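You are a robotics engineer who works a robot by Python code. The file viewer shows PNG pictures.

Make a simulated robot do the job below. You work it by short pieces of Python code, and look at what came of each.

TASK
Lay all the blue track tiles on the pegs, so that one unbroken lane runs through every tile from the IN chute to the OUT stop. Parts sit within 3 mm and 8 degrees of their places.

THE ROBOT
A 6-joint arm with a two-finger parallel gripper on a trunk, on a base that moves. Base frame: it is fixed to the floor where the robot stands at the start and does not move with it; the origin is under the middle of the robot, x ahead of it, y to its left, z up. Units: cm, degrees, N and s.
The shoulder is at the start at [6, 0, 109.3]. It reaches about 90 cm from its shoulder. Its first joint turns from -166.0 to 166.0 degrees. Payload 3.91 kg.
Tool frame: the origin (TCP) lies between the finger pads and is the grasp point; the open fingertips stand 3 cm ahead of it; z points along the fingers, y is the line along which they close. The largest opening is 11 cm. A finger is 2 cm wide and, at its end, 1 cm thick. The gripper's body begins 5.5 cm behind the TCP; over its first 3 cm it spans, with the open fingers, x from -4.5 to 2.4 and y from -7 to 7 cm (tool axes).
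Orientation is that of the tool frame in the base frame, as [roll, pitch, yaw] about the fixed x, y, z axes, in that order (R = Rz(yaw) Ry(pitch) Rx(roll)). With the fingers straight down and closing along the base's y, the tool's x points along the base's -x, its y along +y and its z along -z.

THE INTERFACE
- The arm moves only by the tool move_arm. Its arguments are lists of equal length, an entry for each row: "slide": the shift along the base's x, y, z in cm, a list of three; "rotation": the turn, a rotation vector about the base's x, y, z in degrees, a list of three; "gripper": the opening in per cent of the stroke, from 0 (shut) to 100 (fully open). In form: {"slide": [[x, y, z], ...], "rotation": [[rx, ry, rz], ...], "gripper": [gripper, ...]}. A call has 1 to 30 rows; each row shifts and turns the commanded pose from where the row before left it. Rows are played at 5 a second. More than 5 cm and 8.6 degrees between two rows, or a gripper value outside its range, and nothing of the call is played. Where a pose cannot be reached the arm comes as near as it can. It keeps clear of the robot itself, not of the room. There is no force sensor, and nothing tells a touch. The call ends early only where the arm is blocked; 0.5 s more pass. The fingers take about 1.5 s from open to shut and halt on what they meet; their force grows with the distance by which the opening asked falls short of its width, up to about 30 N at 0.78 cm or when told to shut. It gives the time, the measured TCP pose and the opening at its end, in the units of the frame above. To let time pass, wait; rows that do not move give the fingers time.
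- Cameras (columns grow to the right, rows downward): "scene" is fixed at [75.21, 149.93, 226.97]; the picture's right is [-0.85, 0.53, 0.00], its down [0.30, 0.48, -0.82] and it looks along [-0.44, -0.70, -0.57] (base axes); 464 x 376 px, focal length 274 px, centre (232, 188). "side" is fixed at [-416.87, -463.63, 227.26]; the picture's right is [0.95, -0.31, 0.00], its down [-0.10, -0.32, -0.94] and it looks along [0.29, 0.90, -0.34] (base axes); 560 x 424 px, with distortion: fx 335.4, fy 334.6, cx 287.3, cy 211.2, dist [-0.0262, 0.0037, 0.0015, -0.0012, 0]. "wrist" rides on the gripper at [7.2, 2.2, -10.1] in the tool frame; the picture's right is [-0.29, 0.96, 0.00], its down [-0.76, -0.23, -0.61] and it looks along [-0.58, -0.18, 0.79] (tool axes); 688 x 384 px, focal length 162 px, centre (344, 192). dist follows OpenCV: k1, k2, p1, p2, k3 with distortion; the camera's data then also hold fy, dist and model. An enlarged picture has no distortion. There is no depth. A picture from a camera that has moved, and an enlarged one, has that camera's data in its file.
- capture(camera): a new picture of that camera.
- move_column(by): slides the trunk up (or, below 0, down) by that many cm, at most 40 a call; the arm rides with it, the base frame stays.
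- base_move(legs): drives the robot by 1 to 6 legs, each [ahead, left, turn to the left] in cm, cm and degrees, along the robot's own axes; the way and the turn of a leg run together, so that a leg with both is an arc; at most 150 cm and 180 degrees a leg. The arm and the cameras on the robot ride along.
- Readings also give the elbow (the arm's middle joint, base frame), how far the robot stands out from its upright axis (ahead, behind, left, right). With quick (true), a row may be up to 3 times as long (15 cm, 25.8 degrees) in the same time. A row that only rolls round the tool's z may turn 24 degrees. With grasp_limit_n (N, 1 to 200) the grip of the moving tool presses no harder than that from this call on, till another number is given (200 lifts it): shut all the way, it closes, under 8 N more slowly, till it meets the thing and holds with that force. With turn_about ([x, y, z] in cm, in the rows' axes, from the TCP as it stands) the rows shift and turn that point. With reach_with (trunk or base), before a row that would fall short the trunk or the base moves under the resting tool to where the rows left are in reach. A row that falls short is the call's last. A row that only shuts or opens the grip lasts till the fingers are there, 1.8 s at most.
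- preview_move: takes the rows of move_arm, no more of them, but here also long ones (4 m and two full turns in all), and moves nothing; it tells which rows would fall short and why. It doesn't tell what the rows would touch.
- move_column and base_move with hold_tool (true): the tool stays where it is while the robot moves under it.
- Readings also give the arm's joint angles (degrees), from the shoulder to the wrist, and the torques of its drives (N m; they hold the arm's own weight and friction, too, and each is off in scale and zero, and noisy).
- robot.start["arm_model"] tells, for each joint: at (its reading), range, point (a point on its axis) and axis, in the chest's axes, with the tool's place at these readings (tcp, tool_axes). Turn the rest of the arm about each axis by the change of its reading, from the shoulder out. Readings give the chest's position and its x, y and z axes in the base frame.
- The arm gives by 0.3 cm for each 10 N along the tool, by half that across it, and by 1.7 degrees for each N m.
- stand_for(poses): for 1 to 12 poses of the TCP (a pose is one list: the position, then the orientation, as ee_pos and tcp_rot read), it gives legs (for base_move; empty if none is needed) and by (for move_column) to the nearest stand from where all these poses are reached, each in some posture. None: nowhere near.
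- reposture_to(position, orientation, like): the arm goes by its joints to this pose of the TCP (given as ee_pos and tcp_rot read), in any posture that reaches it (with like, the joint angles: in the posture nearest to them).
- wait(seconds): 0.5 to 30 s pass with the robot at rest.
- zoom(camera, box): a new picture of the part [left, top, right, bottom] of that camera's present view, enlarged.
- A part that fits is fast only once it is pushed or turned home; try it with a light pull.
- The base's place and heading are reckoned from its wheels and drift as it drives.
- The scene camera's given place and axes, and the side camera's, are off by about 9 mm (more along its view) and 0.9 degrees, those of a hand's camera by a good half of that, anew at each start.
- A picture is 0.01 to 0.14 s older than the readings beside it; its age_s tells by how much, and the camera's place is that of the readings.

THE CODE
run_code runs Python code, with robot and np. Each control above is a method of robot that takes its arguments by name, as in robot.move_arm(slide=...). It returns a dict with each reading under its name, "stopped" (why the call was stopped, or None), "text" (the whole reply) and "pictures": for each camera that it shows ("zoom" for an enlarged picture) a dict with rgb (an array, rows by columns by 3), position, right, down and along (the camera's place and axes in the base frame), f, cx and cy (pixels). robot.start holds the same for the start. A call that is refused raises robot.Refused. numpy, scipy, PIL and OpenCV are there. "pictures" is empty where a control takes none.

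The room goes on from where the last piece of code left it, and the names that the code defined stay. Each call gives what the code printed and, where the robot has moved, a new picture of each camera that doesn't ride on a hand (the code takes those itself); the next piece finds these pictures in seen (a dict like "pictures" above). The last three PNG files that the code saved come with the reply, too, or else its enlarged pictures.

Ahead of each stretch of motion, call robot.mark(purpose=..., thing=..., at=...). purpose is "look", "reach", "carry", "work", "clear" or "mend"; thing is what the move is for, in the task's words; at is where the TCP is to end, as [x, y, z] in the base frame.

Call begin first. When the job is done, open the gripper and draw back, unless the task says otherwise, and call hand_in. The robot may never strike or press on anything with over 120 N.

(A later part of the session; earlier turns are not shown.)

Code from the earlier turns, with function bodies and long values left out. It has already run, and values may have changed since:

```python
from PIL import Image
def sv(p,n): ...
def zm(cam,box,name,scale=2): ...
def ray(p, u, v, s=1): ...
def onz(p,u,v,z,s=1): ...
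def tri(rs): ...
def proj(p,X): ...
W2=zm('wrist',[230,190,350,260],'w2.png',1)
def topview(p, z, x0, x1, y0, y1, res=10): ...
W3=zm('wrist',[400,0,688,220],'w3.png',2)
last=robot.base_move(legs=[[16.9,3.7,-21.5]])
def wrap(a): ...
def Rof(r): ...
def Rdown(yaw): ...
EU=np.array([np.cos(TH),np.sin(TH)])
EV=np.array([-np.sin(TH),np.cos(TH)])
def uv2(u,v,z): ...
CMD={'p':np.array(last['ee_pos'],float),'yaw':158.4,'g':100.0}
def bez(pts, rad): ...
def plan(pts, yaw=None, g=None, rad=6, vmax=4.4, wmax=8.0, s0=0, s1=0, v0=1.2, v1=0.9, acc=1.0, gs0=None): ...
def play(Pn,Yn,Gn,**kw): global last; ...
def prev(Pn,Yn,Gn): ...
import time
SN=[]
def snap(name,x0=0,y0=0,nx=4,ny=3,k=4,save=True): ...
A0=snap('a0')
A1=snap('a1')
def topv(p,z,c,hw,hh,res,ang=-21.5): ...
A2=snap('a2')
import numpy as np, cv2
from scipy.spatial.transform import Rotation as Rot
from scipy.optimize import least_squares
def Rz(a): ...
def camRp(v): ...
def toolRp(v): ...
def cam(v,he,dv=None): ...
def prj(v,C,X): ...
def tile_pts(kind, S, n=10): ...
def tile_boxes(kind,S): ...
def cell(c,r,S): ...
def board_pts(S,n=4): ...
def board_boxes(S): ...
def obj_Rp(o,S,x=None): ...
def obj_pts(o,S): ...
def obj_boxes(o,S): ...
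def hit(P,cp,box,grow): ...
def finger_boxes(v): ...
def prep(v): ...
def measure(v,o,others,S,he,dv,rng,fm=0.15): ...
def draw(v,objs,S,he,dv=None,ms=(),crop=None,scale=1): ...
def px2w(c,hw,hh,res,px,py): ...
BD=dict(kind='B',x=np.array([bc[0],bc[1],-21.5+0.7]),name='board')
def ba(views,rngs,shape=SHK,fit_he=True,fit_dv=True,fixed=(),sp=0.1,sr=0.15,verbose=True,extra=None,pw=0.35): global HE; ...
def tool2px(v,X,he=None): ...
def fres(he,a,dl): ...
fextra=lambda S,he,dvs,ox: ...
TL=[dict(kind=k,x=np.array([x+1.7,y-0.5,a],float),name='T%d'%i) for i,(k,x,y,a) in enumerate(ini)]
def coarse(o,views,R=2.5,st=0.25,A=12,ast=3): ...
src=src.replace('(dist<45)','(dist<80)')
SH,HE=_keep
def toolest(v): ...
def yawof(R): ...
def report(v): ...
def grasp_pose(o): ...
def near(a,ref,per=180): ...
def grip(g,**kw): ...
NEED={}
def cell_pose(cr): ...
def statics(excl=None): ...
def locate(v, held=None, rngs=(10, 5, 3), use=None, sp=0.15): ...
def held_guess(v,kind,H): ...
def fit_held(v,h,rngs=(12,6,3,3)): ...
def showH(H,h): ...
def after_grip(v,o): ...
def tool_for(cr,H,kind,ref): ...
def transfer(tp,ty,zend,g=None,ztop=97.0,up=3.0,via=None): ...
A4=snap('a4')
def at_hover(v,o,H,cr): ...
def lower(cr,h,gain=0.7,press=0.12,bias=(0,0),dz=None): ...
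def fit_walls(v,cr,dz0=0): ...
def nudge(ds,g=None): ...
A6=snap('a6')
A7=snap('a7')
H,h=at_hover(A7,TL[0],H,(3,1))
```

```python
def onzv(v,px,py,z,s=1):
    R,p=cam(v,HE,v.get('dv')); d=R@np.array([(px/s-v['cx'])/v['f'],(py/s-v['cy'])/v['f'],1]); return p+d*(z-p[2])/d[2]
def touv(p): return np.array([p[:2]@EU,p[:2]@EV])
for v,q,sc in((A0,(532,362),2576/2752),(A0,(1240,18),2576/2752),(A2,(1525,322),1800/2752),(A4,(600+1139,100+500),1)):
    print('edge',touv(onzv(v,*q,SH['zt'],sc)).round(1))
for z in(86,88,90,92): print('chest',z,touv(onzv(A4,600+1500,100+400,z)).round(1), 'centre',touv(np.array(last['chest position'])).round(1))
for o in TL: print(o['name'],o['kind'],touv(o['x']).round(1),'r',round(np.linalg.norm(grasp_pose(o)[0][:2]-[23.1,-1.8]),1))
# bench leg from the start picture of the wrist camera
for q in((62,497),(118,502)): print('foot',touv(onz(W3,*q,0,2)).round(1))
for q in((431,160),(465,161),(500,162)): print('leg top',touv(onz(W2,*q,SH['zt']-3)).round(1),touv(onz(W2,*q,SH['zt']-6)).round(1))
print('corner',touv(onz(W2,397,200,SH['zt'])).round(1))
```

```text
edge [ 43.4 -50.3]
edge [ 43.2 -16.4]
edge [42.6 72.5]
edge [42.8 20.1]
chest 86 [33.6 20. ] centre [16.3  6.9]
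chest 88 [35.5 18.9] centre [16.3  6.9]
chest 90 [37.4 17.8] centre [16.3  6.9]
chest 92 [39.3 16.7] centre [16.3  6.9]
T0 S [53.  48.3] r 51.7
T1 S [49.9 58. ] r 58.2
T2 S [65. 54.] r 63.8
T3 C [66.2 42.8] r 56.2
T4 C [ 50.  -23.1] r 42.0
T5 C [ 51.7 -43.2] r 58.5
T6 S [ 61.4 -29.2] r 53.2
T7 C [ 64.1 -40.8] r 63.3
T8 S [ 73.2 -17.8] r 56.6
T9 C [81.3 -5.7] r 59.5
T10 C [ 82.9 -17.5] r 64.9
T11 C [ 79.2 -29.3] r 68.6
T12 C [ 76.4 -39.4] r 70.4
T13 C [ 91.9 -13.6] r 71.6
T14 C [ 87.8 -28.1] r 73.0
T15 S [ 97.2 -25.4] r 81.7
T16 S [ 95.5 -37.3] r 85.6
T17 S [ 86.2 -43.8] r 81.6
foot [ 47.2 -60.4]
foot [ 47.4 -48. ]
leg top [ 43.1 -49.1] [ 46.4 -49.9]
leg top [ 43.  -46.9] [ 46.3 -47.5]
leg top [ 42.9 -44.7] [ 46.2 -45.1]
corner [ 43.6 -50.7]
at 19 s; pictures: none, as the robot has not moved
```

```python
import random, math
SHO={1:np.array([23.1,-1.8]),2:uv2(29.3,-21,0)[:2]}
GP={i:grasp_pose(o) for i,o in enumerate(TL)}
def cell_grasp(cr):
    p,a=cell_pose(cr); return grasp_pose(dict(kind=NEED[cr][0],x=np.r_[p[:2],a]))
CG={cr:cell_grasp(cr) for cr in NEED}
def bearing(p,st): d=p[:2]-SHO[st]; return math.degrees(math.atan2(d[1],d[0]))
def yopts(a,p,st,per,lim=145):
    c=180+bearing(p,st); return [a+k*per for k in range(-4,5) if abs(a+k*per-c)<=lim]
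from functools import lru_cache
@lru_cache(None)
def job(i,cr,st):
    out=[]; d=np.linalg.norm(GP[i][0][:2]-CG[cr][0][:2])
    for y0 in yopts(GP[i][1],GP[i][0],st,180):
        for y1 in yopts(CG[cr][1]+(y0-GP[i][1]),CG[cr][0],st,180 if TL[i]['kind']=='S' else 360):
            out.append((y0,y1,max(d/4.4,abs(y1-y0)/7)+0.02*abs(y1-y0)+0.1*d/4.4))
    return out
@lru_cache(None)
def dist(cr,i): return float(np.linalg.norm(GP[i][0][:2]-CG[cr][0][:2]))
RAD={(i,st):np.linalg.norm(GP[i][0][:2]-SHO[st]) for i in range(18) for st in(1,2)}
def evalseq(seq,nsw,full=False,start=((3,1),248.8),done=((3,1),)):
    placed={(1,-1),(2,5),*done}; pen=0; states={start[1]:(0,[])}; pc=start[0]
    for k,(i,cr) in enumerate(seq):
        st=1 if k<nsw else 2; c,r=cr
        if ((c-1,r) in placed and (c+1,r) in placed) or ((c,r-1) in placed and (c,r+1) in placed): pen+=30
        if not(32<RAD[i,st]<(66 if st==1 else 69)): pen+=50
        placed.add(cr); d=dist(pc,i); ns={}
        for y0,y1,cj in job(i,cr,st):
            b=min(((cs+max(d/4.4,abs(y0-y)/7)+0.02*abs(y0-y)+0.1*d/4.4+cj,tr) for y,(cs,tr) in states.items()),key=lambda t:t[0])
            if y1 not in ns or b[0]<ns[y1][0]: ns[y1]=(b[0],b[1]+[(y0,y1)] if full else b[1])
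        if not ns: return (1e4,None) if full else 1e4
        states=ns; pc=cr
    b=min(states.values(),key=lambda t:t[0]); return (b[0]+pen,b[1]) if full else b[0]+pen
seq0=[(1,(2,1)),(2,(0,1)),(3,(1,0)),(4,(2,0)),(5,(3,0)),(9,(0,0)),(6,(3,2)),(7,(2,2)),(10,(1,2)),(8,(3,3)),(11,(3,4)),(15,(0,2)),(16,(1,3)),(17,(0,3)),(12,(2,4)),(13,(1,4)),(14,(0,4))]
print(evalseq(seq0,10))
best=(1e9,); random.seed(1); t=time.time()
for rep in range(4):
    seq=list(seq0); nsw=10; cur=evalseq(seq,nsw); N=25000
    for it in range(N):
        Tm=4*(1-it/N)+0.05; s2=list(seq); n2=nsw; a,b=random.sample(range(17),2); m=random.random()
        if m<0.3: s2.insert(b,s2.pop(a))
        elif m<0.4: s2[a],s2[b]=s2[b],s2[a]
        elif m<0.95:
            if TL[s2[a][0]]['kind']!=TL[s2[b][0]]['kind']: continue
            if m<0.68: s2[a],s2[b]=(s2[b][0],s2[a][1]),(s2[a][0],s2[b][1])
            else: s2[a],s2[b]=(s2[a][0],s2[b][1]),(s2[b][0],s2[a][1])
        else: n2=nsw+random.choice((-1,1))
        c=evalseq(s2,n2)
        if c<cur or random.random()<math.exp((cur-c)/Tm): seq,nsw,cur=s2,n2,c
        if cur<best[0]: best=(cur,list(seq),nsw)
    print(rep,cur,time.time()-t)
_,SEQ,NSW=best; c,YS=evalseq(SEQ,NSW,True); print(c,NSW)
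for (i,cr),y in zip(SEQ,YS): print(i,TL[i]['kind'],cr,np.round(y))
```

```text
540.0458666188617
0 399.2701088678931 1.7227716445922852
1 402.4713061580377 3.4512500762939453
2 405.6698832241301 4.99936056137085
3 400.6496462218953 6.788999080657959
399.2701088678931 8
9 C (1, 0) [189. 114.]
2 S (2, 1) [102.  69.]
7 C (2, 0) [101. 114.]
3 C (3, 0) [169. 204.]
1 S (3, 2) [144.  69.]
5 C (2, 4) [119. 114.]
6 S (3, 3) [141.  69.]
4 C (2, 2) [ 53. 114.]
16 S (1, 3) [150. 249.]
14 C (1, 4) [214. 114.]
8 S (0, 1) [137.  69.]
13 C (1, 2) [ 93. 114.]
15 S (0, 2) [170. 249.]
17 S (0, 3) [264. 249.]
12 C (0, 4) [260. 204.]
11 C (3, 4) [178. 294.]
10 C (0, 0) [295. 294.]
at 19 s; pictures: none, as the robot has not moved
```

```python
def ev2(seq,nsw): return evalseq(seq,nsw)+sum(15 for i,_ in seq[:3] if i>3)+sum(4 for _,cr in seq[nsw:] if cr[0]==3)
best=(1e9,); random.seed(2)
for rep in range(10):
    seq=list(seq0); nsw=10; cur=ev2(seq,nsw); N=30000
    for it in range(N):
        Tm=4*(1-it/N)+0.05; s2=list(seq); n2=nsw; a,b=random.sample(range(17),2); m=random.random()
        if m<0.3: s2.insert(b,s2.pop(a))
        elif m<0.4: s2[a],s2[b]=s2[b],s2[a]
        elif m<0.95:
            if TL[s2[a][0]]['kind']!=TL[s2[b][0]]['kind']: continue
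            if m<0.68: s2[a],s2[b]=(s2[b][0],s2[a][1]),(s2[a][0],s2[b][1])
            else: s2[a],s2[b]=(s2[a][0],s2[b][1]),(s2[b][0],s2[a][1])
        else: n2=nsw+random.choice((-1,1))
        c=ev2(s2,n2)
        if c<cur or random.random()<math.exp((cur-c)/Tm): seq,nsw,cur=s2,n2,c
        if cur<best[0]: best=(cur,list(seq),nsw)
_,SEQ,NSW=best; c,YS=evalseq(SEQ,NSW,True); print(c,NSW)
for (i,cr),y in zip(SEQ,YS): print(i,TL[i]['kind'],cr,np.round(y))
robot.mark(purpose='carry',thing='straight blue track tile',at=(CMD['p']-[0,0,0.25]).round(1).tolist())
nudge([[0,0,-0.25]])
PLACED={}
def release(o,cr,h):
    robot.mark(purpose='clear',thing=('straight' if o['kind']=='S' else 'curved')+' blue track tile',at=(CMD['p']+[0,0,3]).round(1).tolist())
    grip(34); p,a=cell_pose(cr); o['x']=np.r_[p[:2],near(a,h['x'][2],180 if o['kind']=='S' else 360)]; o['on']=True; PLACED[cr]=o
release(TL[0],(3,1),h)
A8=snap('a8'); locate(A8,TL[0]); report(A8)
hh=dict(kind='S',free=True,x=np.r_[TL[0]['x'],SH['zb'],0,0]); fit_held(A8,hh,(5,3,3)); print(np.round(hh['x']-np.r_[TL[0]['x'],SH['zb'],0,0],3),hh['q'])
Image.fromarray(A8['rgb'][300:1000,800:1900]).save('v.png')
```

```text
402.0500580708566 7
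2 S (2, 1) [282. 249.]
3 C (3, 0) [169. 204.]
1 S (3, 2) [144.  69.]
7 C (2, 4) [101. 114.]
6 S (3, 3) [141.  69.]
4 C (3, 4) [ 53. 114.]
5 C (2, 0) [119. 114.]
11 C (1, 4) [178. 294.]
12 C (0, 4) [260. 204.]
9 C (2, 2) [189. 114.]
16 S (0, 3) [150.  69.]
17 S (1, 3) [84. 69.]
10 C (1, 2) [115. 114.]
15 S (0, 2) [170. 249.]
14 C (1, 0) [214. 114.]
8 S (0, 1) [137.  69.]
13 C (0, 0) [ 93. 114.]
n 1 t 19.6 cmd [55.38 -3.2  91.43] -111.2 meas [55.31, -3.48, 91.57] [-180.0, -0.2, -111.2] w 2.25 q [-18.6, 31.4, 0.0, 115.8, -0.4, 32.7, -71.6]
n 1 t 20.3 cmd [55.38 -3.2  91.43] -111.2 meas [55.23, -3.38, 91.46] [-180.0, -0.2, -111.2] w 3.76 q [-18.7, 31.5, 0.0, 115.7, -0.4, 32.7, -71.4]
a8 est-cmd [-0.05 -0.15  0.05] 0.23 tilt [-0.04 -0.23] | read-cmd [-0.15 -0.18  0.03] cam-cmd [-0.19 -0.14 -0.02]
[ 0.004 -0.052  0.263  0.051 -0.14   0.203] (59, 68, 0.18290249973642428, 0.9830508474576272)
at 20 s; pictures: scene, side, v.png
```

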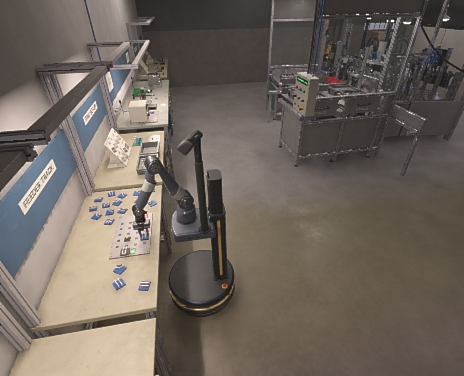

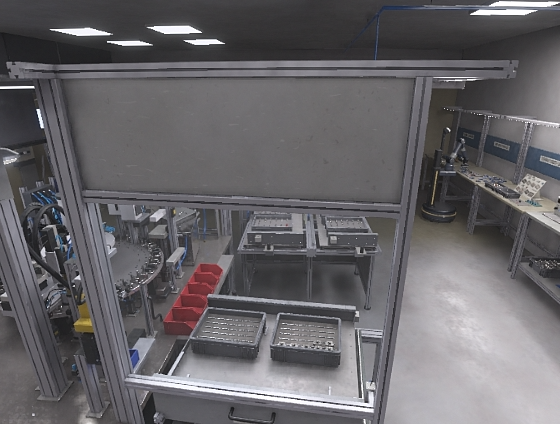

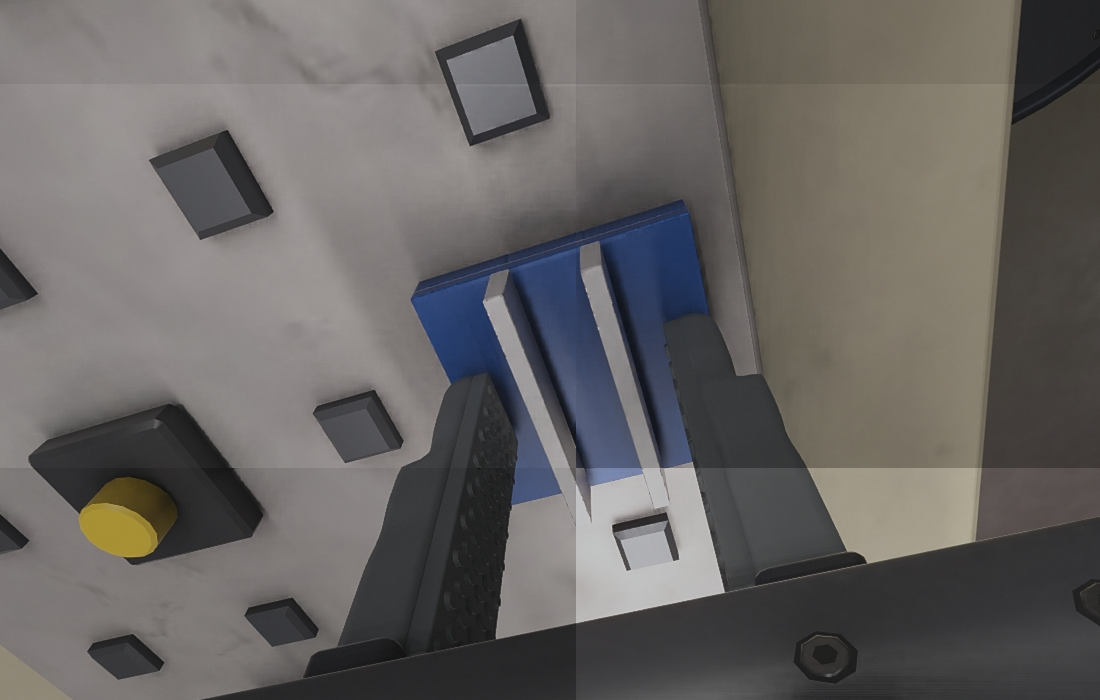

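```python
SEAT=0.05
def thing(o): return ('straight' if o['kind']=='S' else 'curved')+' blue track tile'
CNT=[0]
def nsnap(tag):
    CNT[0]+=1
    v=snap('%s%d'%(tag,CNT[0]),save=False)
    for q in SN[3:-8]:
        for k in('_L','_B','_b'): q.pop(k,None)
    return v
def reach(i,yref,ztop=96.5):
    o=TL[i]; gp,gy=grasp_pose(o); gy=near(gy,yref)
    robot.mark(purpose='reach',thing=thing(o),at=gp.round(1).tolist())
    tgt=gp-[0,0,0.03]-OFF
    pl=transfer(tgt,gy,tgt[2],ztop=ztop,up=2.0,g=34); r=prev(*pl) if len(pl[0])<=31 else 'every row is in reach'
    assert r.startswith('every row'),r
    play(*pl)
OFF=np.zeros(3)
def close(i):
    grip(0); v=nsnap('g'); H=after_grip(v,TL[i]); return v,H
def carry(i,cr,H,yref,ztop=97.0):
    o=TL[i]; tp,ty=tool_for(cr,H,o['kind'],yref); tp[2]+=SEAT
    robot.mark(purpose='carry',thing=thing(o),at=tp.round(1).tolist())
    pl=transfer(tp-OFF,ty,tp[2]+3.0,ztop=ztop); r=prev(*pl) if len(pl[0])<=31 else 'every row is in reach'
    assert r.startswith('every row'),r
    play(*pl)
    v=nsnap('h'); H,h=at_hover(v,o,H,cr); return v,H,h
def bias_for(cr):
    occ=set(PLACED)|{(1,-1),(2,5)}; c,r=cr
    bx=((c+1,r) in occ)*1-((c-1,r) in occ)*1; by=((c,r+1) in occ)*1-((c,r-1) in occ)*1
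    dg=[(dc,dr) for dc in(-1,1) for dr in(-1,1) if (c+dc,r+dr) in occ]
    b=np.array([bx,by])*0.12
    if bx==0: b[0]=0.06*np.sign(sum(dc for dc,dr in dg if dr*by<=0))
    if by==0: b[1]=0.06*np.sign(sum(dr for dc,dr in dg if dc*bx<=0))
    return b
def seat(i,cr,H,h):
    lower(cr,h,gain=0.95,press=0.15-SEAT,bias=bias_for(cr))
    v=nsnap('s'); H,h=at_hover(v,TL[i],H,cr); return v,H,h
def crop(v,name,box=(800,250,1950,1000)): Image.fromarray(v['rgb'][box[1]:box[3],box[0]:box[2]]).save(name)
k=0; i,cr=SEQ[k]
reach(i,YS[k][0]); v,H=close(i); crop(v,'v1.png')
assert abs(last['width']-2.25)<0.15
v,H,h=carry(i,cr,H,YS[k][1]); crop(v,'v2.png'); print(bias_for(cr))
```

```text
n 14 t 23.6 cmd [80.25 26.45 90.28] -77.8 meas [80.25, 26.38, 90.19] [179.9, 0.1, -77.8] w 3.76 q [-47.6, 69.0, 0.0, 41.0, 0.2, 70.0, -76.1]
n 1 t 24.8 cmd [80.25 26.45 90.28] -77.8 meas [80.24, 26.18, 90.16] [179.7, 0.1, -77.8] w 2.23 q [-47.6, 69.1, 0.0, 40.7, 0.2, 70.3, -76.3]
g1 est-cmd [-0.08 -0.22 -0.11] -0.01 tilt [-0.31  0.06] | read-cmd [-0.01 -0.27 -0.12] cam-cmd [-0.13 -0.13 -0.1 ]
in hand [-0.12  0.    4.12] yaw 0.04 tilt [-0.32  0.21] q [55.   58.    0.16  0.98]
  tile moved [-0.13 -0.1  -0.06] z -0.06
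n 13 t 27.9 cmd [60.87 -5.57 94.43] -111.1 meas [60.72, -5.86, 94.34] [179.8, 0.1, -110.9] w 2.23 q [-15.4, 32.8, 0.0, 104.3, 0.1, 43.1, -75.3]
h2 est-cmd [-0.03 -0.06 -0.06] 0.23 tilt [-0.23  0.09] | read-cmd [-0.15 -0.29 -0.09] cam-cmd [-0.09 -0.11 -0.1 ]
in hand [-0.12 -0.01  4.13] yaw 0.05 tilt [-0.42  0.43] q [43.   57.    0.18  0.93]
  off peg (board axes) [-0.018 -0.071] yaw 0.23 height 2.98 tilt [-0.45 -0.02] board q [128.   130.     0.25   1.  ]
[0.12 0.  ]
at 28 s; pictures: scene, side, v1.png, v2.png
```

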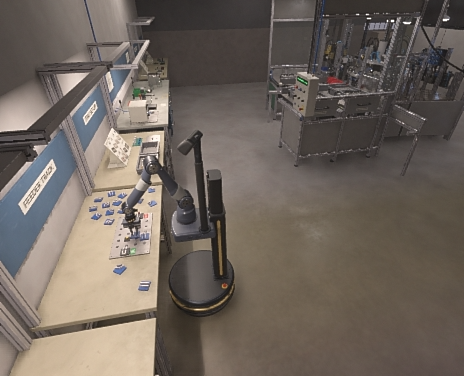

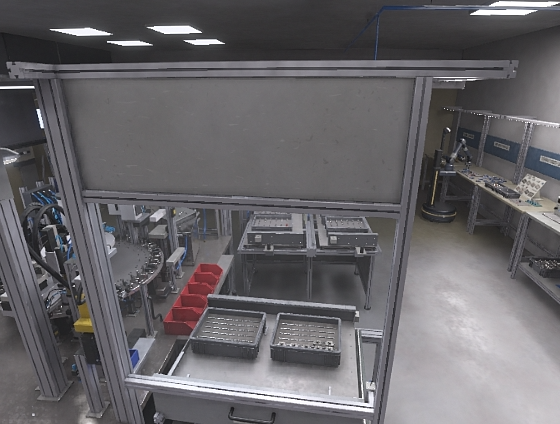

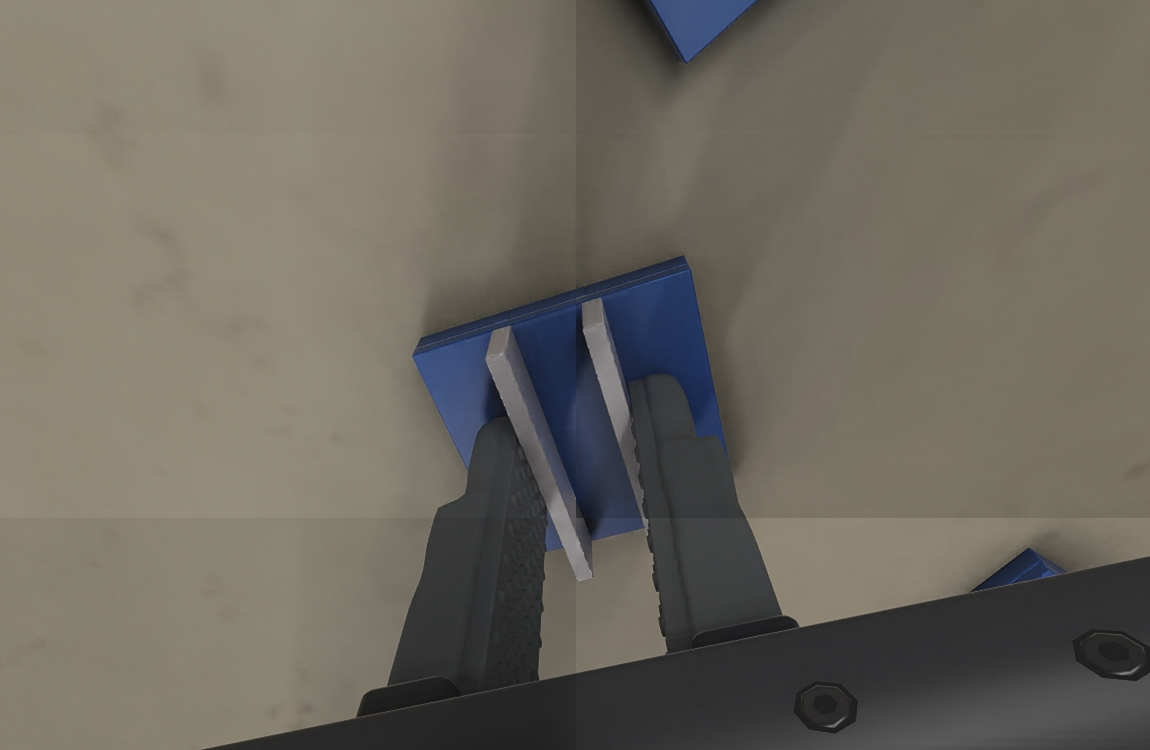

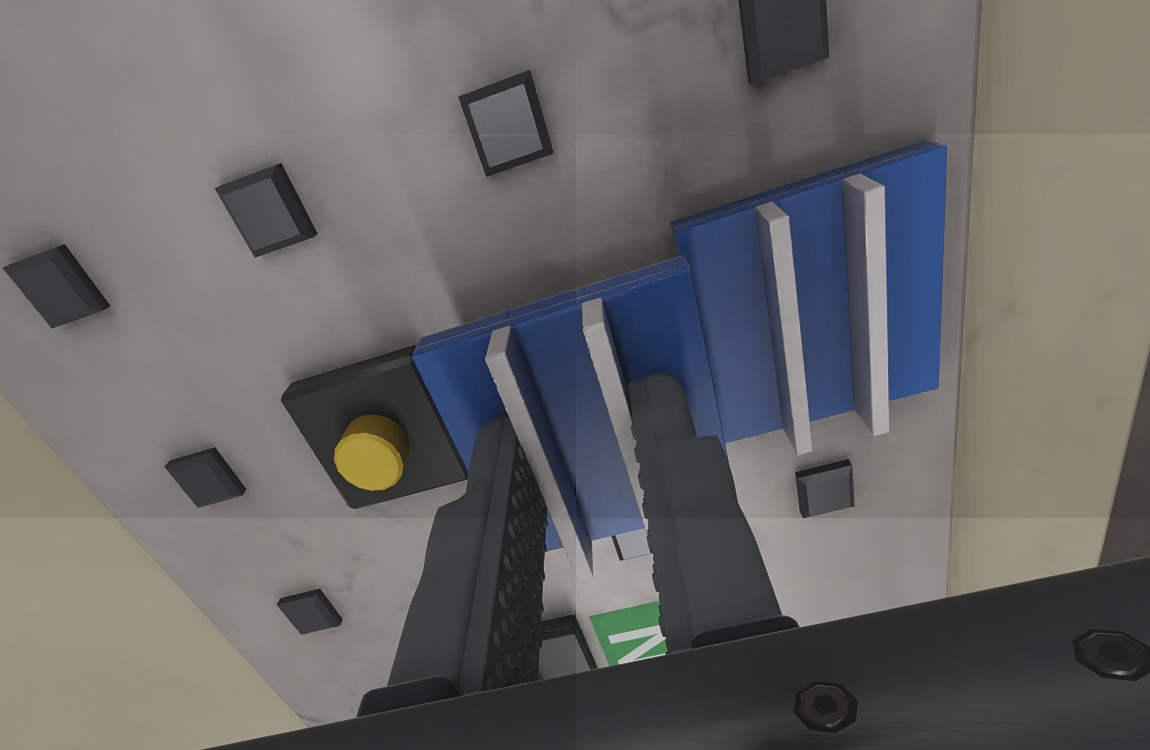

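```python
def obj_Rp(o,S,x=None):
    x=o['x'] if x is None else x
    if o['kind']=='B': return Rz(x[2]),np.array([x[0],x[1],S['zb']])
    if o.get('free'): return Rot.from_rotvec(np.radians([x[4],x[5],0])).as_matrix()@Rz(x[2]),np.array([x[0],x[1],x[3]])
    return Rz(x[2]),np.array([x[0],x[1],S['zb']+SEAT if o.get('on') else S['zt']])
TL[0]['x']=hh['x'][:3].copy()
def release(o,cr,h):
    robot.mark(purpose='clear',thing=thing(o),at=(CMD['p']+[0,0,3]).round(1).tolist())
    grip(34); v=nsnap('r'); v['held']=hh=dict(h,x=h['x'].copy()); locate(v,o); fit_held(v,hh,(6,3,3))
    p,a=cell_pose(cr); o['x']=hh['x'][:3].copy(); o['on']=True; PLACED[cr]=o
    print('RELEASED',cr,'off',np.round(Rz(-BD['x'][2])[:2,:2]@(o['x'][:2]-p[:2]),3),'yaw',round(near(o['x'][2]-a,0,180 if o['kind']=='S' else 360),2),'height',round(hh['x'][3]-p[2],2),'tilt',np.round(hh['x'][4:],2),np.round(hh['q'],2)); return v
def seated(h,cr):
    p,a=cell_pose(cr); return h['x'][3]-p[2]<0.17 and np.linalg.norm(h['x'][:2]-p[:2])<0.2 and np.abs(h['x'][4:]).max()<1.5 and h['q'][3]>0.7
v,H,h=at_hover.__call__(v,TL[i],H,cr) and (v,)+at_hover(v,TL[i],H,cr)
v,H,h=seat(i,cr,H,h); assert seated(h,cr)
v=release(TL[i],cr,h); crop(v,'v1.png')
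OFF=np.array([-0.06,-0.13,-0.05])
k=1; i,cr=SEQ[k]
reach(i,YS[k][0]); v=nsnap('o'); locate(v); report(v); crop(v,'v2.png')
R,p=toolest(v); print('grasp error in tool axes',np.round(R.T@(grasp_pose(TL[i])[0]-p),2))
```

```text
h2 est-cmd [-0.04 -0.07 -0.07] 0.26 tilt [-0.19  0.12] | read-cmd [-0.15 -0.29 -0.09] cam-cmd [-0.09 -0.11 -0.1 ]
in hand [-0.12 -0.01  4.13] yaw 0.05 tilt [-0.42  0.43] q [43.   57.    0.18  0.93]
  off peg (board axes) [-0.018 -0.079] yaw 0.26 height 2.97 tilt [-0.43 -0.06] board q [129.   131.     0.21   1.  ]
h2 est-cmd [-0.04 -0.07 -0.07] 0.26 tilt [-0.19  0.12] | read-cmd [-0.15 -0.29 -0.09] cam-cmd [-0.09 -0.11 -0.1 ]
in hand [-0.12 -0.01  4.13] yaw 0.05 tilt [-0.42  0.43] q [43.   57.    0.18  0.93]
  off peg (board axes) [-0.018 -0.079] yaw 0.26 height 2.97 tilt [-0.43 -0.06] board q [129.   131.     0.21   1.  ]
n 5 t 29.1 cmd [60.91 -5.51 91.36] -111.3 meas [60.86, -5.69, 91.28] [179.8, 0.2, -110.9] w 2.23 q [-15.4, 36.9, 0.0, 104.9, 0.2, 38.3, -75.4]
s3 est-cmd [-0.06 -0.13  0.14] 0.48 tilt [-0.21  0.16] | read-cmd [-0.05 -0.18 -0.08] cam-cmd [-0.14 -0.09 -0.07]
in hand [-0.12 -0.    4.12] yaw 0.04 tilt [-0.19  0.2 ] q [52.   58.    0.24  0.96]
  off peg (board axes) [-0.006 -0.057] yaw 0.27 height 0.11 tilt [-0.09  0.08] board q [142.   145.     0.19   0.99]
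n 1 t 29.8 cmd [60.91 -5.51 91.36] -111.3 meas [60.82, -5.68, 91.24] [179.8, 0.0, -111.4] w 3.74 q [-15.5, 37.1, 0.0, 104.9, 0.2, 38.2, -74.7]
RELEASED (2, 1) off [ 0.026 -0.061] yaw 0.22 height 0.07 tilt [-0.15  0.01] [62.   68.    0.17  0.94]
n 14 t 33.1 cmd [77.06 14.36 90.33] 168.7 meas [76.93, 14.23, 90.27] [-179.9, -0.4, 168.7] w 3.74 q [-38.0, 57.9, 0.0, 63.9, 0.1, 58.4, 27.7]
o5 est-cmd [ 0.02 -0.09 -0.05] 0.09 tilt [-0.36  0.02] | read-cmd [-0.13 -0.13 -0.06] cam-cmd [ 0.01 -0.21 -0.05]
grasp error in tool axes [ 0.07 -0.05 -0.03]
at 33 s; pictures: scene, side, v1.png, v2.png
```

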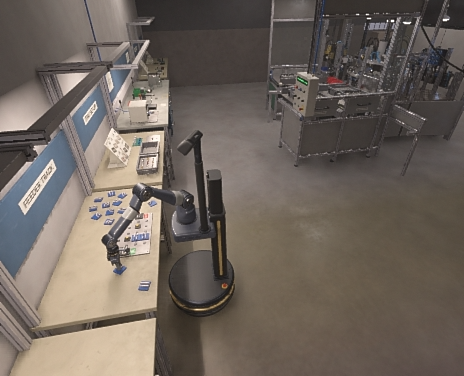

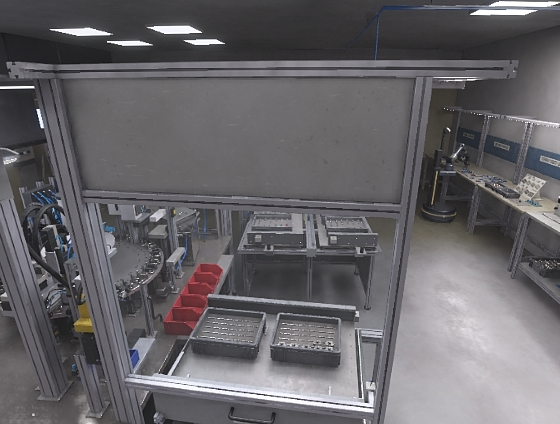

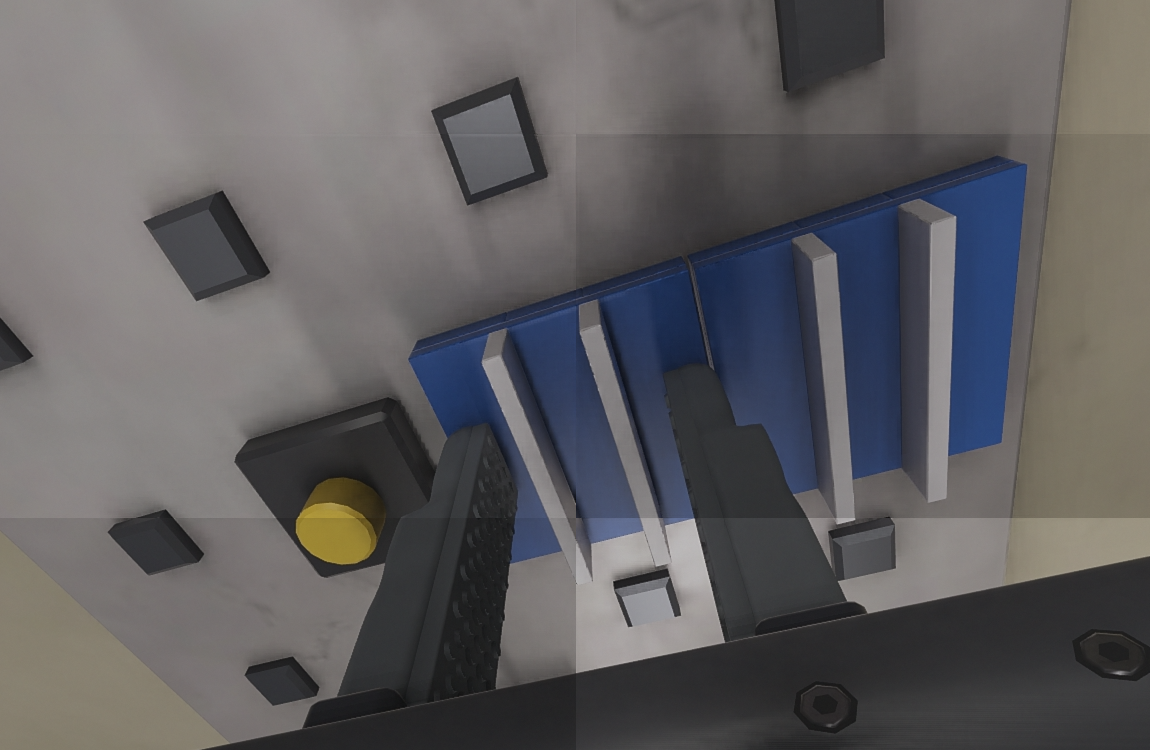

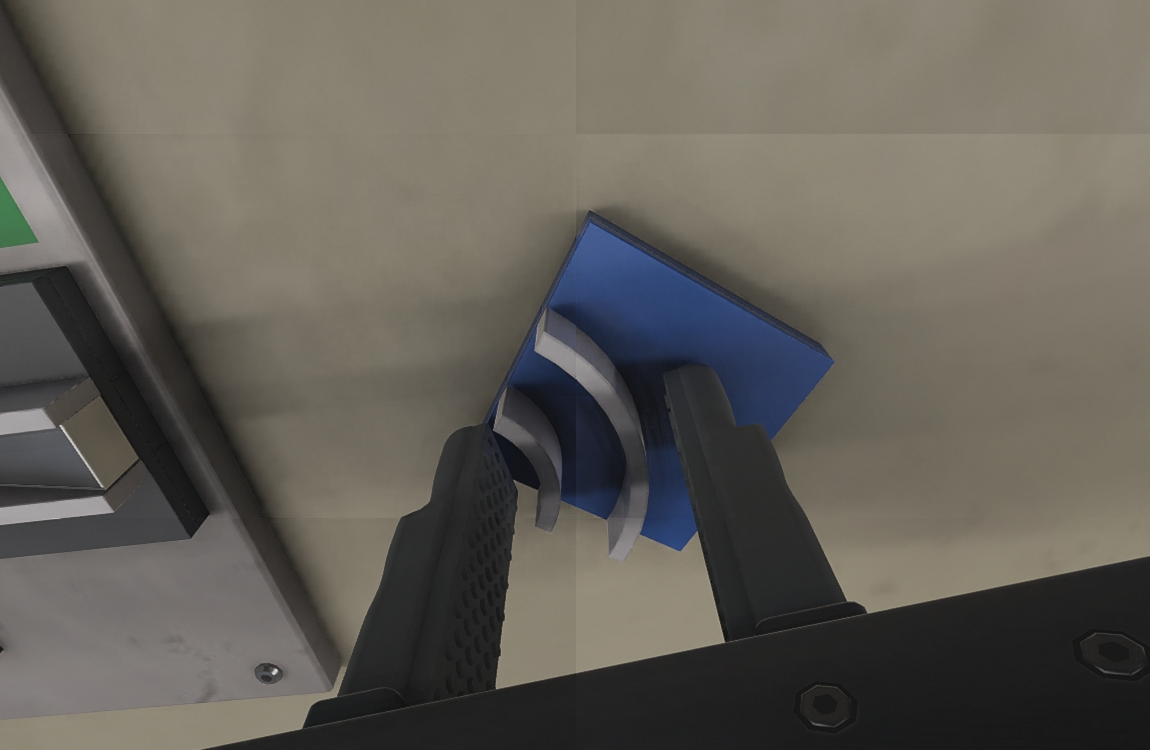

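```python
v,H=close(i); crop(v,'v1.png')
assert abs(last['width']-2.5)<0.25
v,H,h=carry(i,cr,H,YS[k][1]); print(bias_for(cr))
Image.fromarray(draw(v,[BD,h]+list(PLACED.values()),SH,HE,v['dv'],crop=(700,150,2100,1000),scale=1)).save('v2.png')
```

```text
n 1 t 34.0 cmd [77.06 14.36 90.33] 168.7 meas [76.93, 14.18, 90.25] [-179.9, 0.0, 168.7] w 2.6 q [-38.0, 57.7, 0.0, 64.3, 0.0, 57.8, 27.8]
g6 est-cmd [ 0.01 -0.16 -0.07] 0.08 tilt [0.13 0.1 ] | read-cmd [-0.13 -0.18 -0.08] cam-cmd [-0.07 -0.27 -0.08]
in hand [-0.18  1.36  4.42] yaw -45.41 tilt [2.2  0.33] q [43.   56.    0.68  0.67]
  tile moved [ 0.25 -0.08  0.47] z -0.26
n 10 t 36.4 cmd [57.91  1.11 94.73] -156.6 meas [57.92, 1.06, 94.64] [180.0, 0.1, -156.3] w 2.58 q [-25.9, 28.9, 0.0, 110.1, 0.1, 40.9, -19.5]
h7 est-cmd [-0.01 -0.08  0.04] 0.15 tilt [0.06 0.11] | read-cmd [ 0.01 -0.05 -0.09] cam-cmd [-0.05 -0.18 -0.1 ]
in hand [-0.2   1.37  4.42] yaw -45.92 tilt [3.37 0.02] q [40.   54.    0.38  0.88]
  off peg (board axes) [0.031 0.09 ] yaw 0.61 height 3.1 tilt [ 1.45 -3.16] board q [1.79e+02 1.79e+02 1.20e-01 9.90e-01]
[0.   0.12]
at 36 s; pictures: scene, side, v1.png, v2.png
```

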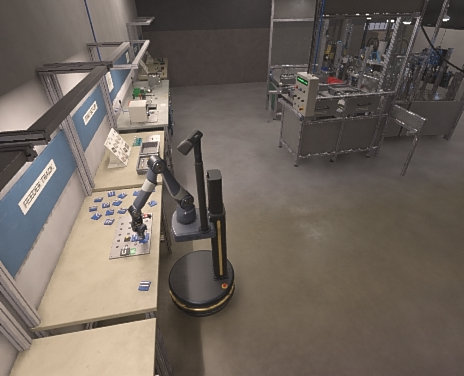

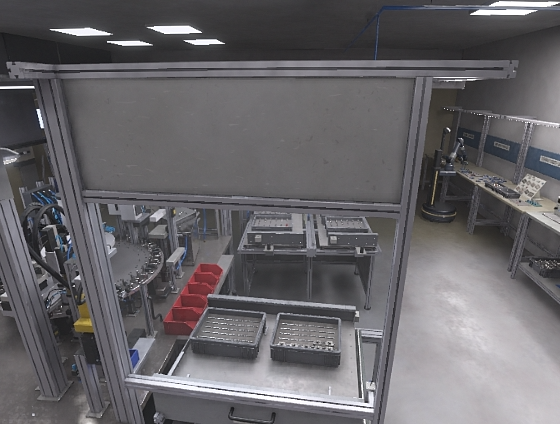

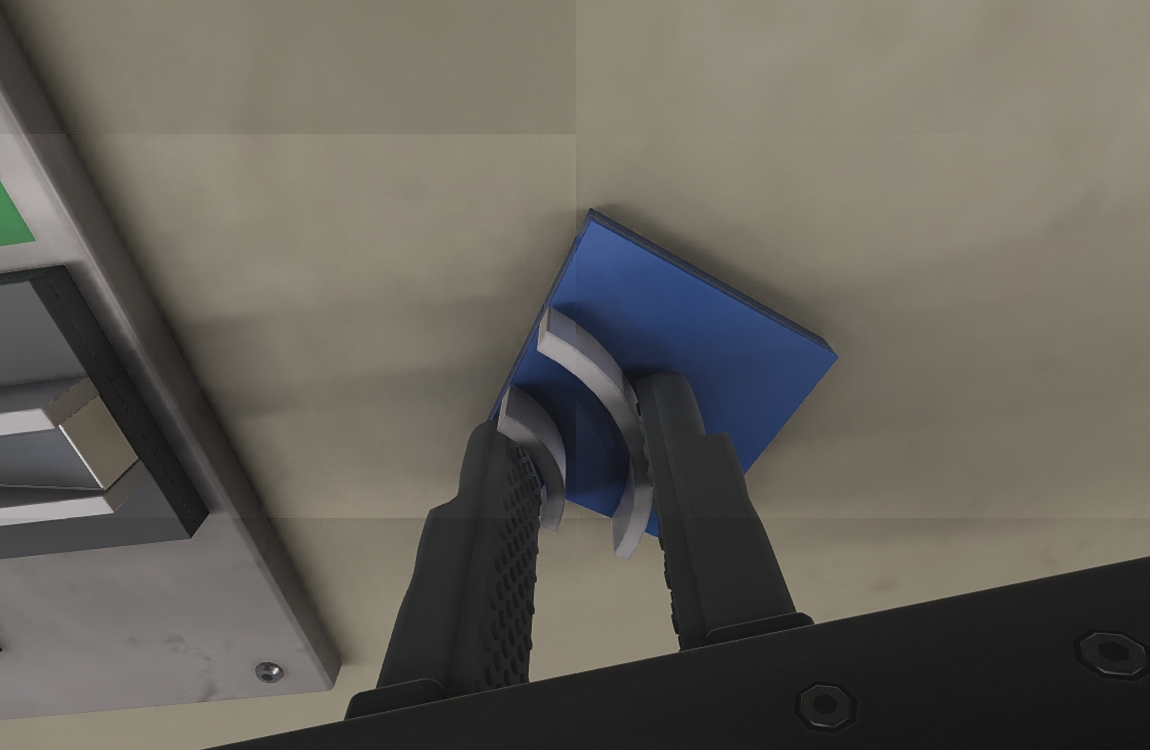

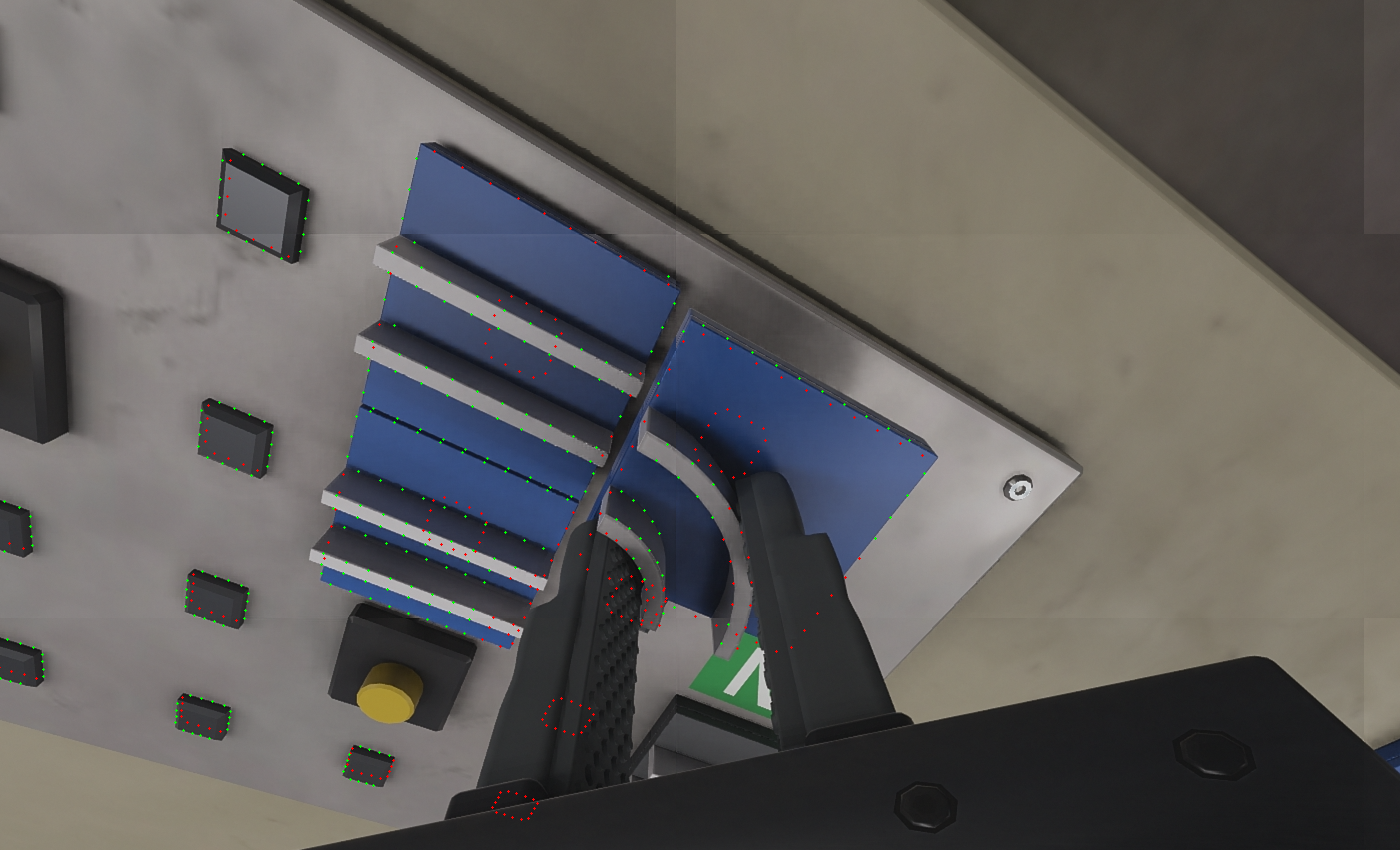

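```python
m0=src[src.index('def prep(v)'):src.index('def draw(')]
m1=m0.replace("v['_B']=cv2.GaussianBlur(im[...,2]-im[...,0],(0,0),0.7)","v['_B']=cv2.GaussianBlur(im[...,2]-im[...,0],(0,0),0.7); v['_N']=cv2.GaussianBlur(200*np.minimum((im[...,2]-im[...,0])/(im[...,2]+im[...,0]+6),0.24),(0,0),0.7)")
m1=m1.replace("if '_L' not in v:","if '_L' not in v or '_N' not in v:")
m1=m1.replace("fa[K==0]>0.05","fa[K==0]>0.0").replace("(fa[k1]<-0.02)|(fa[k1]>0.2)","(fa[k1]<0)|(fa[k1]>0.2)")
m1=m1.replace("for k in('_L','_B')]\n","for k in('_L','_B','_N')]\n    gn=-(pr[2][:,2:]-pr[2][:,:-2])*pol[I,None]\n")
m1=m1.replace("j=np.argmax(g*np.exp(-0.5*(s2/rng)**2),1)","j=np.argmax(np.where(ch[I,None]==1,gn+0.15*g,g)*np.exp(-0.5*(s2/rng)**2),1)")
exec(m1)
def fit_held(v,h,rngs=(6,4,3,3),flat=False,st=0.7,sz=0.08):
    keep=v.get('objs'),v.get('occ'); v['objs']=[h]; v['occ']=[]; x0=h['x'].copy()
    ex=lambda S,he,dvs,ox: (ox[id(h)][3:]-x0[3:])/(np.array([.03,.05,.05]) if flat else np.array([sz,st,st]))
    ba([v],rngs,shape=[],fit_he=False,fit_dv=False,verbose=0,extra=ex); v['objs'],v['occ']=keep
    R,p=toolest(v); Ro,po=obj_Rp(h,SH); return R.T@Ro,R.T@(po-p)
def after_grip(v,o):
    h=dict(kind=o['kind'],free=True,name='held',x=np.r_[o['x'][:3],SH['zt'],0,0]); v['held']=h
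    locate(v,o); report(v); H=fit_held(v,h,(16,10,6,4),flat=True); H=fit_held(v,h,(3,3),st=0.4,sz=0.1); showH(H,h); print('  tile moved',np.round(h['x'][:3]-o['x'][:3],2),'z',round(h['x'][3]-SH['zt'],2)); return H
vg=[q for q in SN if q['name']=='g6'][0]
H=after_grip(vg,TL[i]); H,h=at_hover(v,TL[i],H,cr)
Image.fromarray(draw(v,[h],SH,HE,v['dv'],crop=(1200,420,1700,860),scale=2.4)).save('v2.png')
```

```text
g6 est-cmd [ 0.01 -0.16 -0.07] 0.08 tilt [0.13 0.1 ] | read-cmd [-0.13 -0.18 -0.08] cam-cmd [-0.07 -0.27 -0.08]
in hand [0.08 1.41 4.17] yaw -45.52 tilt [-0.11  0.11] q [44.   55.    0.14  0.91]
  tile moved [-0.    0.02  0.61] z -0.01
h7 est-cmd [-0.01 -0.08  0.04] 0.15 tilt [0.06 0.11] | read-cmd [ 0.01 -0.05 -0.09] cam-cmd [-0.05 -0.18 -0.1 ]
in hand [0.07 1.4  4.18] yaw -45.51 tilt [-0.08  0.21] q [41.   55.    0.28  0.98]
  off peg (board axes) [-0.193 -0.079] yaw 0.26 height 3.34 tilt [-0.11 -0.07] board q [1.79e+02 1.80e+02 1.20e-01 9.90e-01]
at 36 s; pictures: v2.png
```

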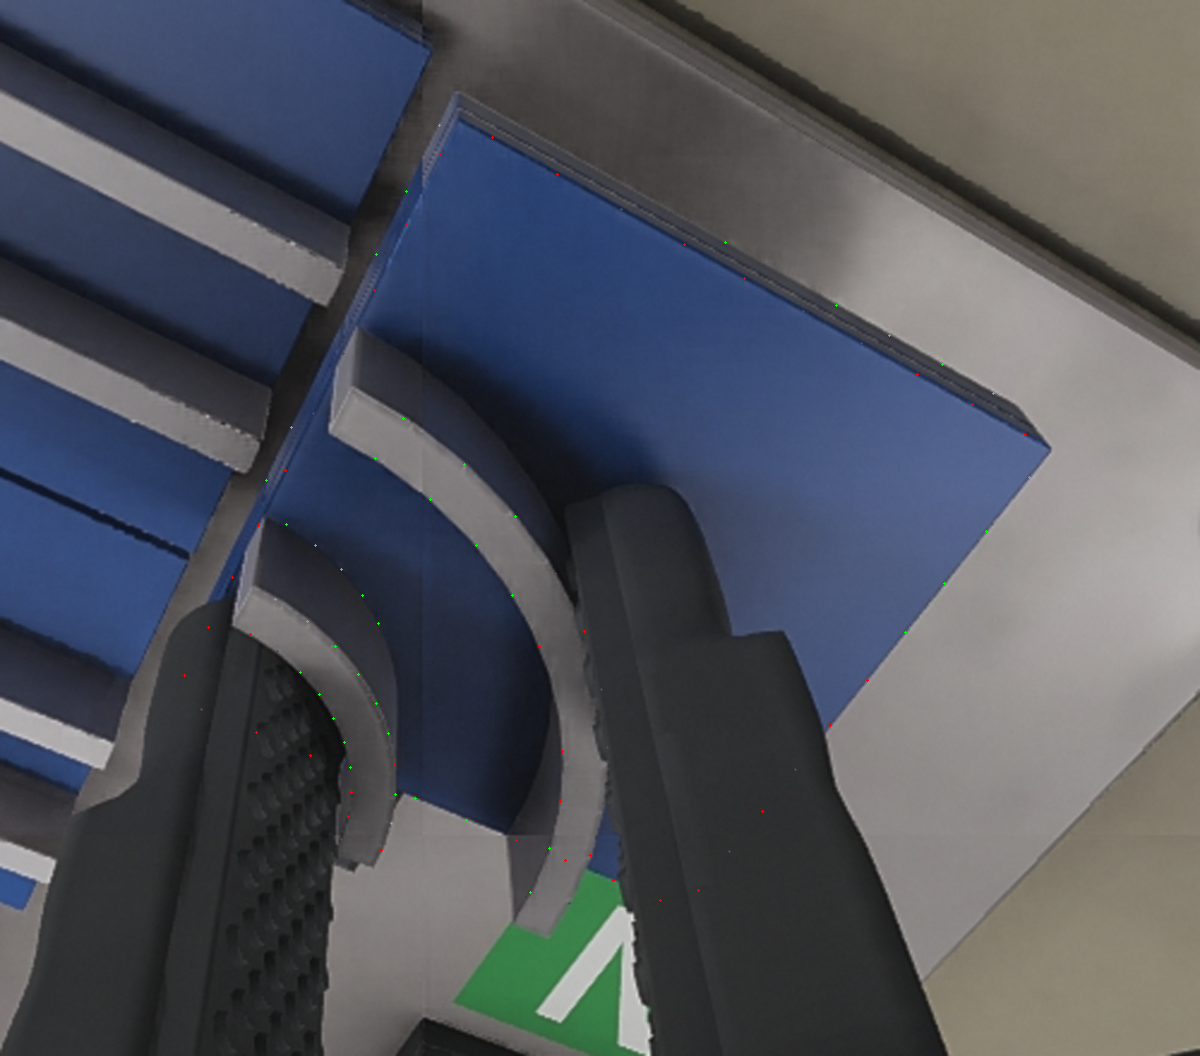

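```python
def hover_ok(H0,H,h,cr):
    p,a=cell_pose(cr)
    return np.linalg.norm(H0[1]-H[1])<0.08 and abs(wrap(yawof(H0[0])-yawof(H[0])))<0.8 and h['q'][3]>0.75 and np.linalg.norm(h['x'][:2]-p[:2])<0.5 and np.abs(h['x'][4:]).max()<1.2
def finish(k):
    global v,H,h
    i,cr=SEQ[k]; v,H,h=seat(i,cr,H,h); crop(v,'v1.png'); assert seated(h,cr),'not seated'
    v=release(TL[i],cr,h); crop(v,'v1.png')
def fetch(k):
    global v,H,h
    i,cr=SEQ[k]; print('---',k,i,cr)
    reach(i,YS[k][0]); v,H=close(i); crop(v,'v2.png'); H0=H
    assert abs(last['width']-(2.25 if TL[i]['kind']=='S' else 2.58))<0.15 and v['held']['q'][3]>0.75,'grip'
    v,H,h=carry(i,cr,H,YS[k][1]); crop(v,'v2.png'); assert hover_ok(H0,H,h,cr),'hover'
finish(1); fetch(2)
```

```text
n 5 t 37.5 cmd [58.1   1.11 91.29] -156.8 meas [58.05, 0.82, 91.46] [179.9, 0.1, -156.8] w 2.58 q [-25.8, 34.1, 0.0, 110.5, 0.2, 35.3, -19.2]
s8 est-cmd [-0.   -0.16  0.23] 0.11 tilt [0.02 0.16] | read-cmd [-0.05 -0.29  0.17] cam-cmd [ 0.02 -0.26  0.11]
in hand [0.07 1.41 4.18] yaw -45.62 tilt [-0.02  0.17] q [34.   55.    0.3   0.91]
  off peg (board axes) [ 0.03  -0.063] yaw 0.12 height 0.09 tilt [-0.01 -0.07] board q [1.59e+02 1.59e+02 9.00e-02 1.00e+00]
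n 1 t 38.1 cmd [58.1   1.11 91.29] -156.8 meas [58.14, 0.9, 91.3] [179.9, 0.0, -156.8] w 3.78 q [-25.7, 34.4, 0.0, 110.5, 0.2, 35.1, -19.2]
RELEASED (3, 0) off [ 0.009 -0.083] yaw 0.14 height 0.08 tilt [-0.01 -0.05] [49.   71.    0.28  0.86]
--- 2 1 (3, 2)
n 13 t 41.2 cmd [67.72 35.84 90.33] 143.8 meas [67.77, 35.81, 90.29] [-179.7, 0.2, 144.2] w 3.78 q [-61.6, 60.5, 0.0, 58.4, -0.2, 61.1, 76.0]
n 1 t 42.2 cmd [67.72 35.84 90.33] 143.8 meas [67.73, 35.76, 90.37] [179.9, 0.2, 144.1] w 2.24 q [-61.6, 60.3, 0.0, 58.7, 0.0, 60.8, 75.9]
Traceback (most recent call last):
  File "code36", line 12, in fetch
    reach(i,YS[k][0]); v,H=close(i); crop(v,'v2.png'); H0=H
                           ~~~~~^^^
  File "code32", line 20, in close
    grip(0); v=nsnap('g'); H=after_grip(v,TL[i]); return v,H
                             ~~~~~~~~~~^^^^^^^^^
  File "code35", line 16, in after_grip
    locate(v,o); report(v); H=fit_held(v,h,(16,10,6,4),flat=True); H=fit_held(v,h,(3,3),st=0.4,sz=0.1); showH(H,h); print('  tile moved',np.round(h['x'][:3]-o['x'][:3],2),'z',round(h['x'][3]-SH['zt'],2)); return H
    ~~~~~~^^^^^
  File "code24", line 19, in locate
    ba([v],rngs,shape=[],fit_he=False,fixed=v['objs'],verbose=0,sp=sp,sr=0.25)
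    ~~^^^^^^^^^^^^^^^^^^^^^^^^^^^^^^^^^^^^^^^^^^^^^^^^^^^^^^^^^^^^^^^^^^^^^^^^
ValueError: need at least one array to concatenate
at 42 s; pictures: scene, side, v1.png
```

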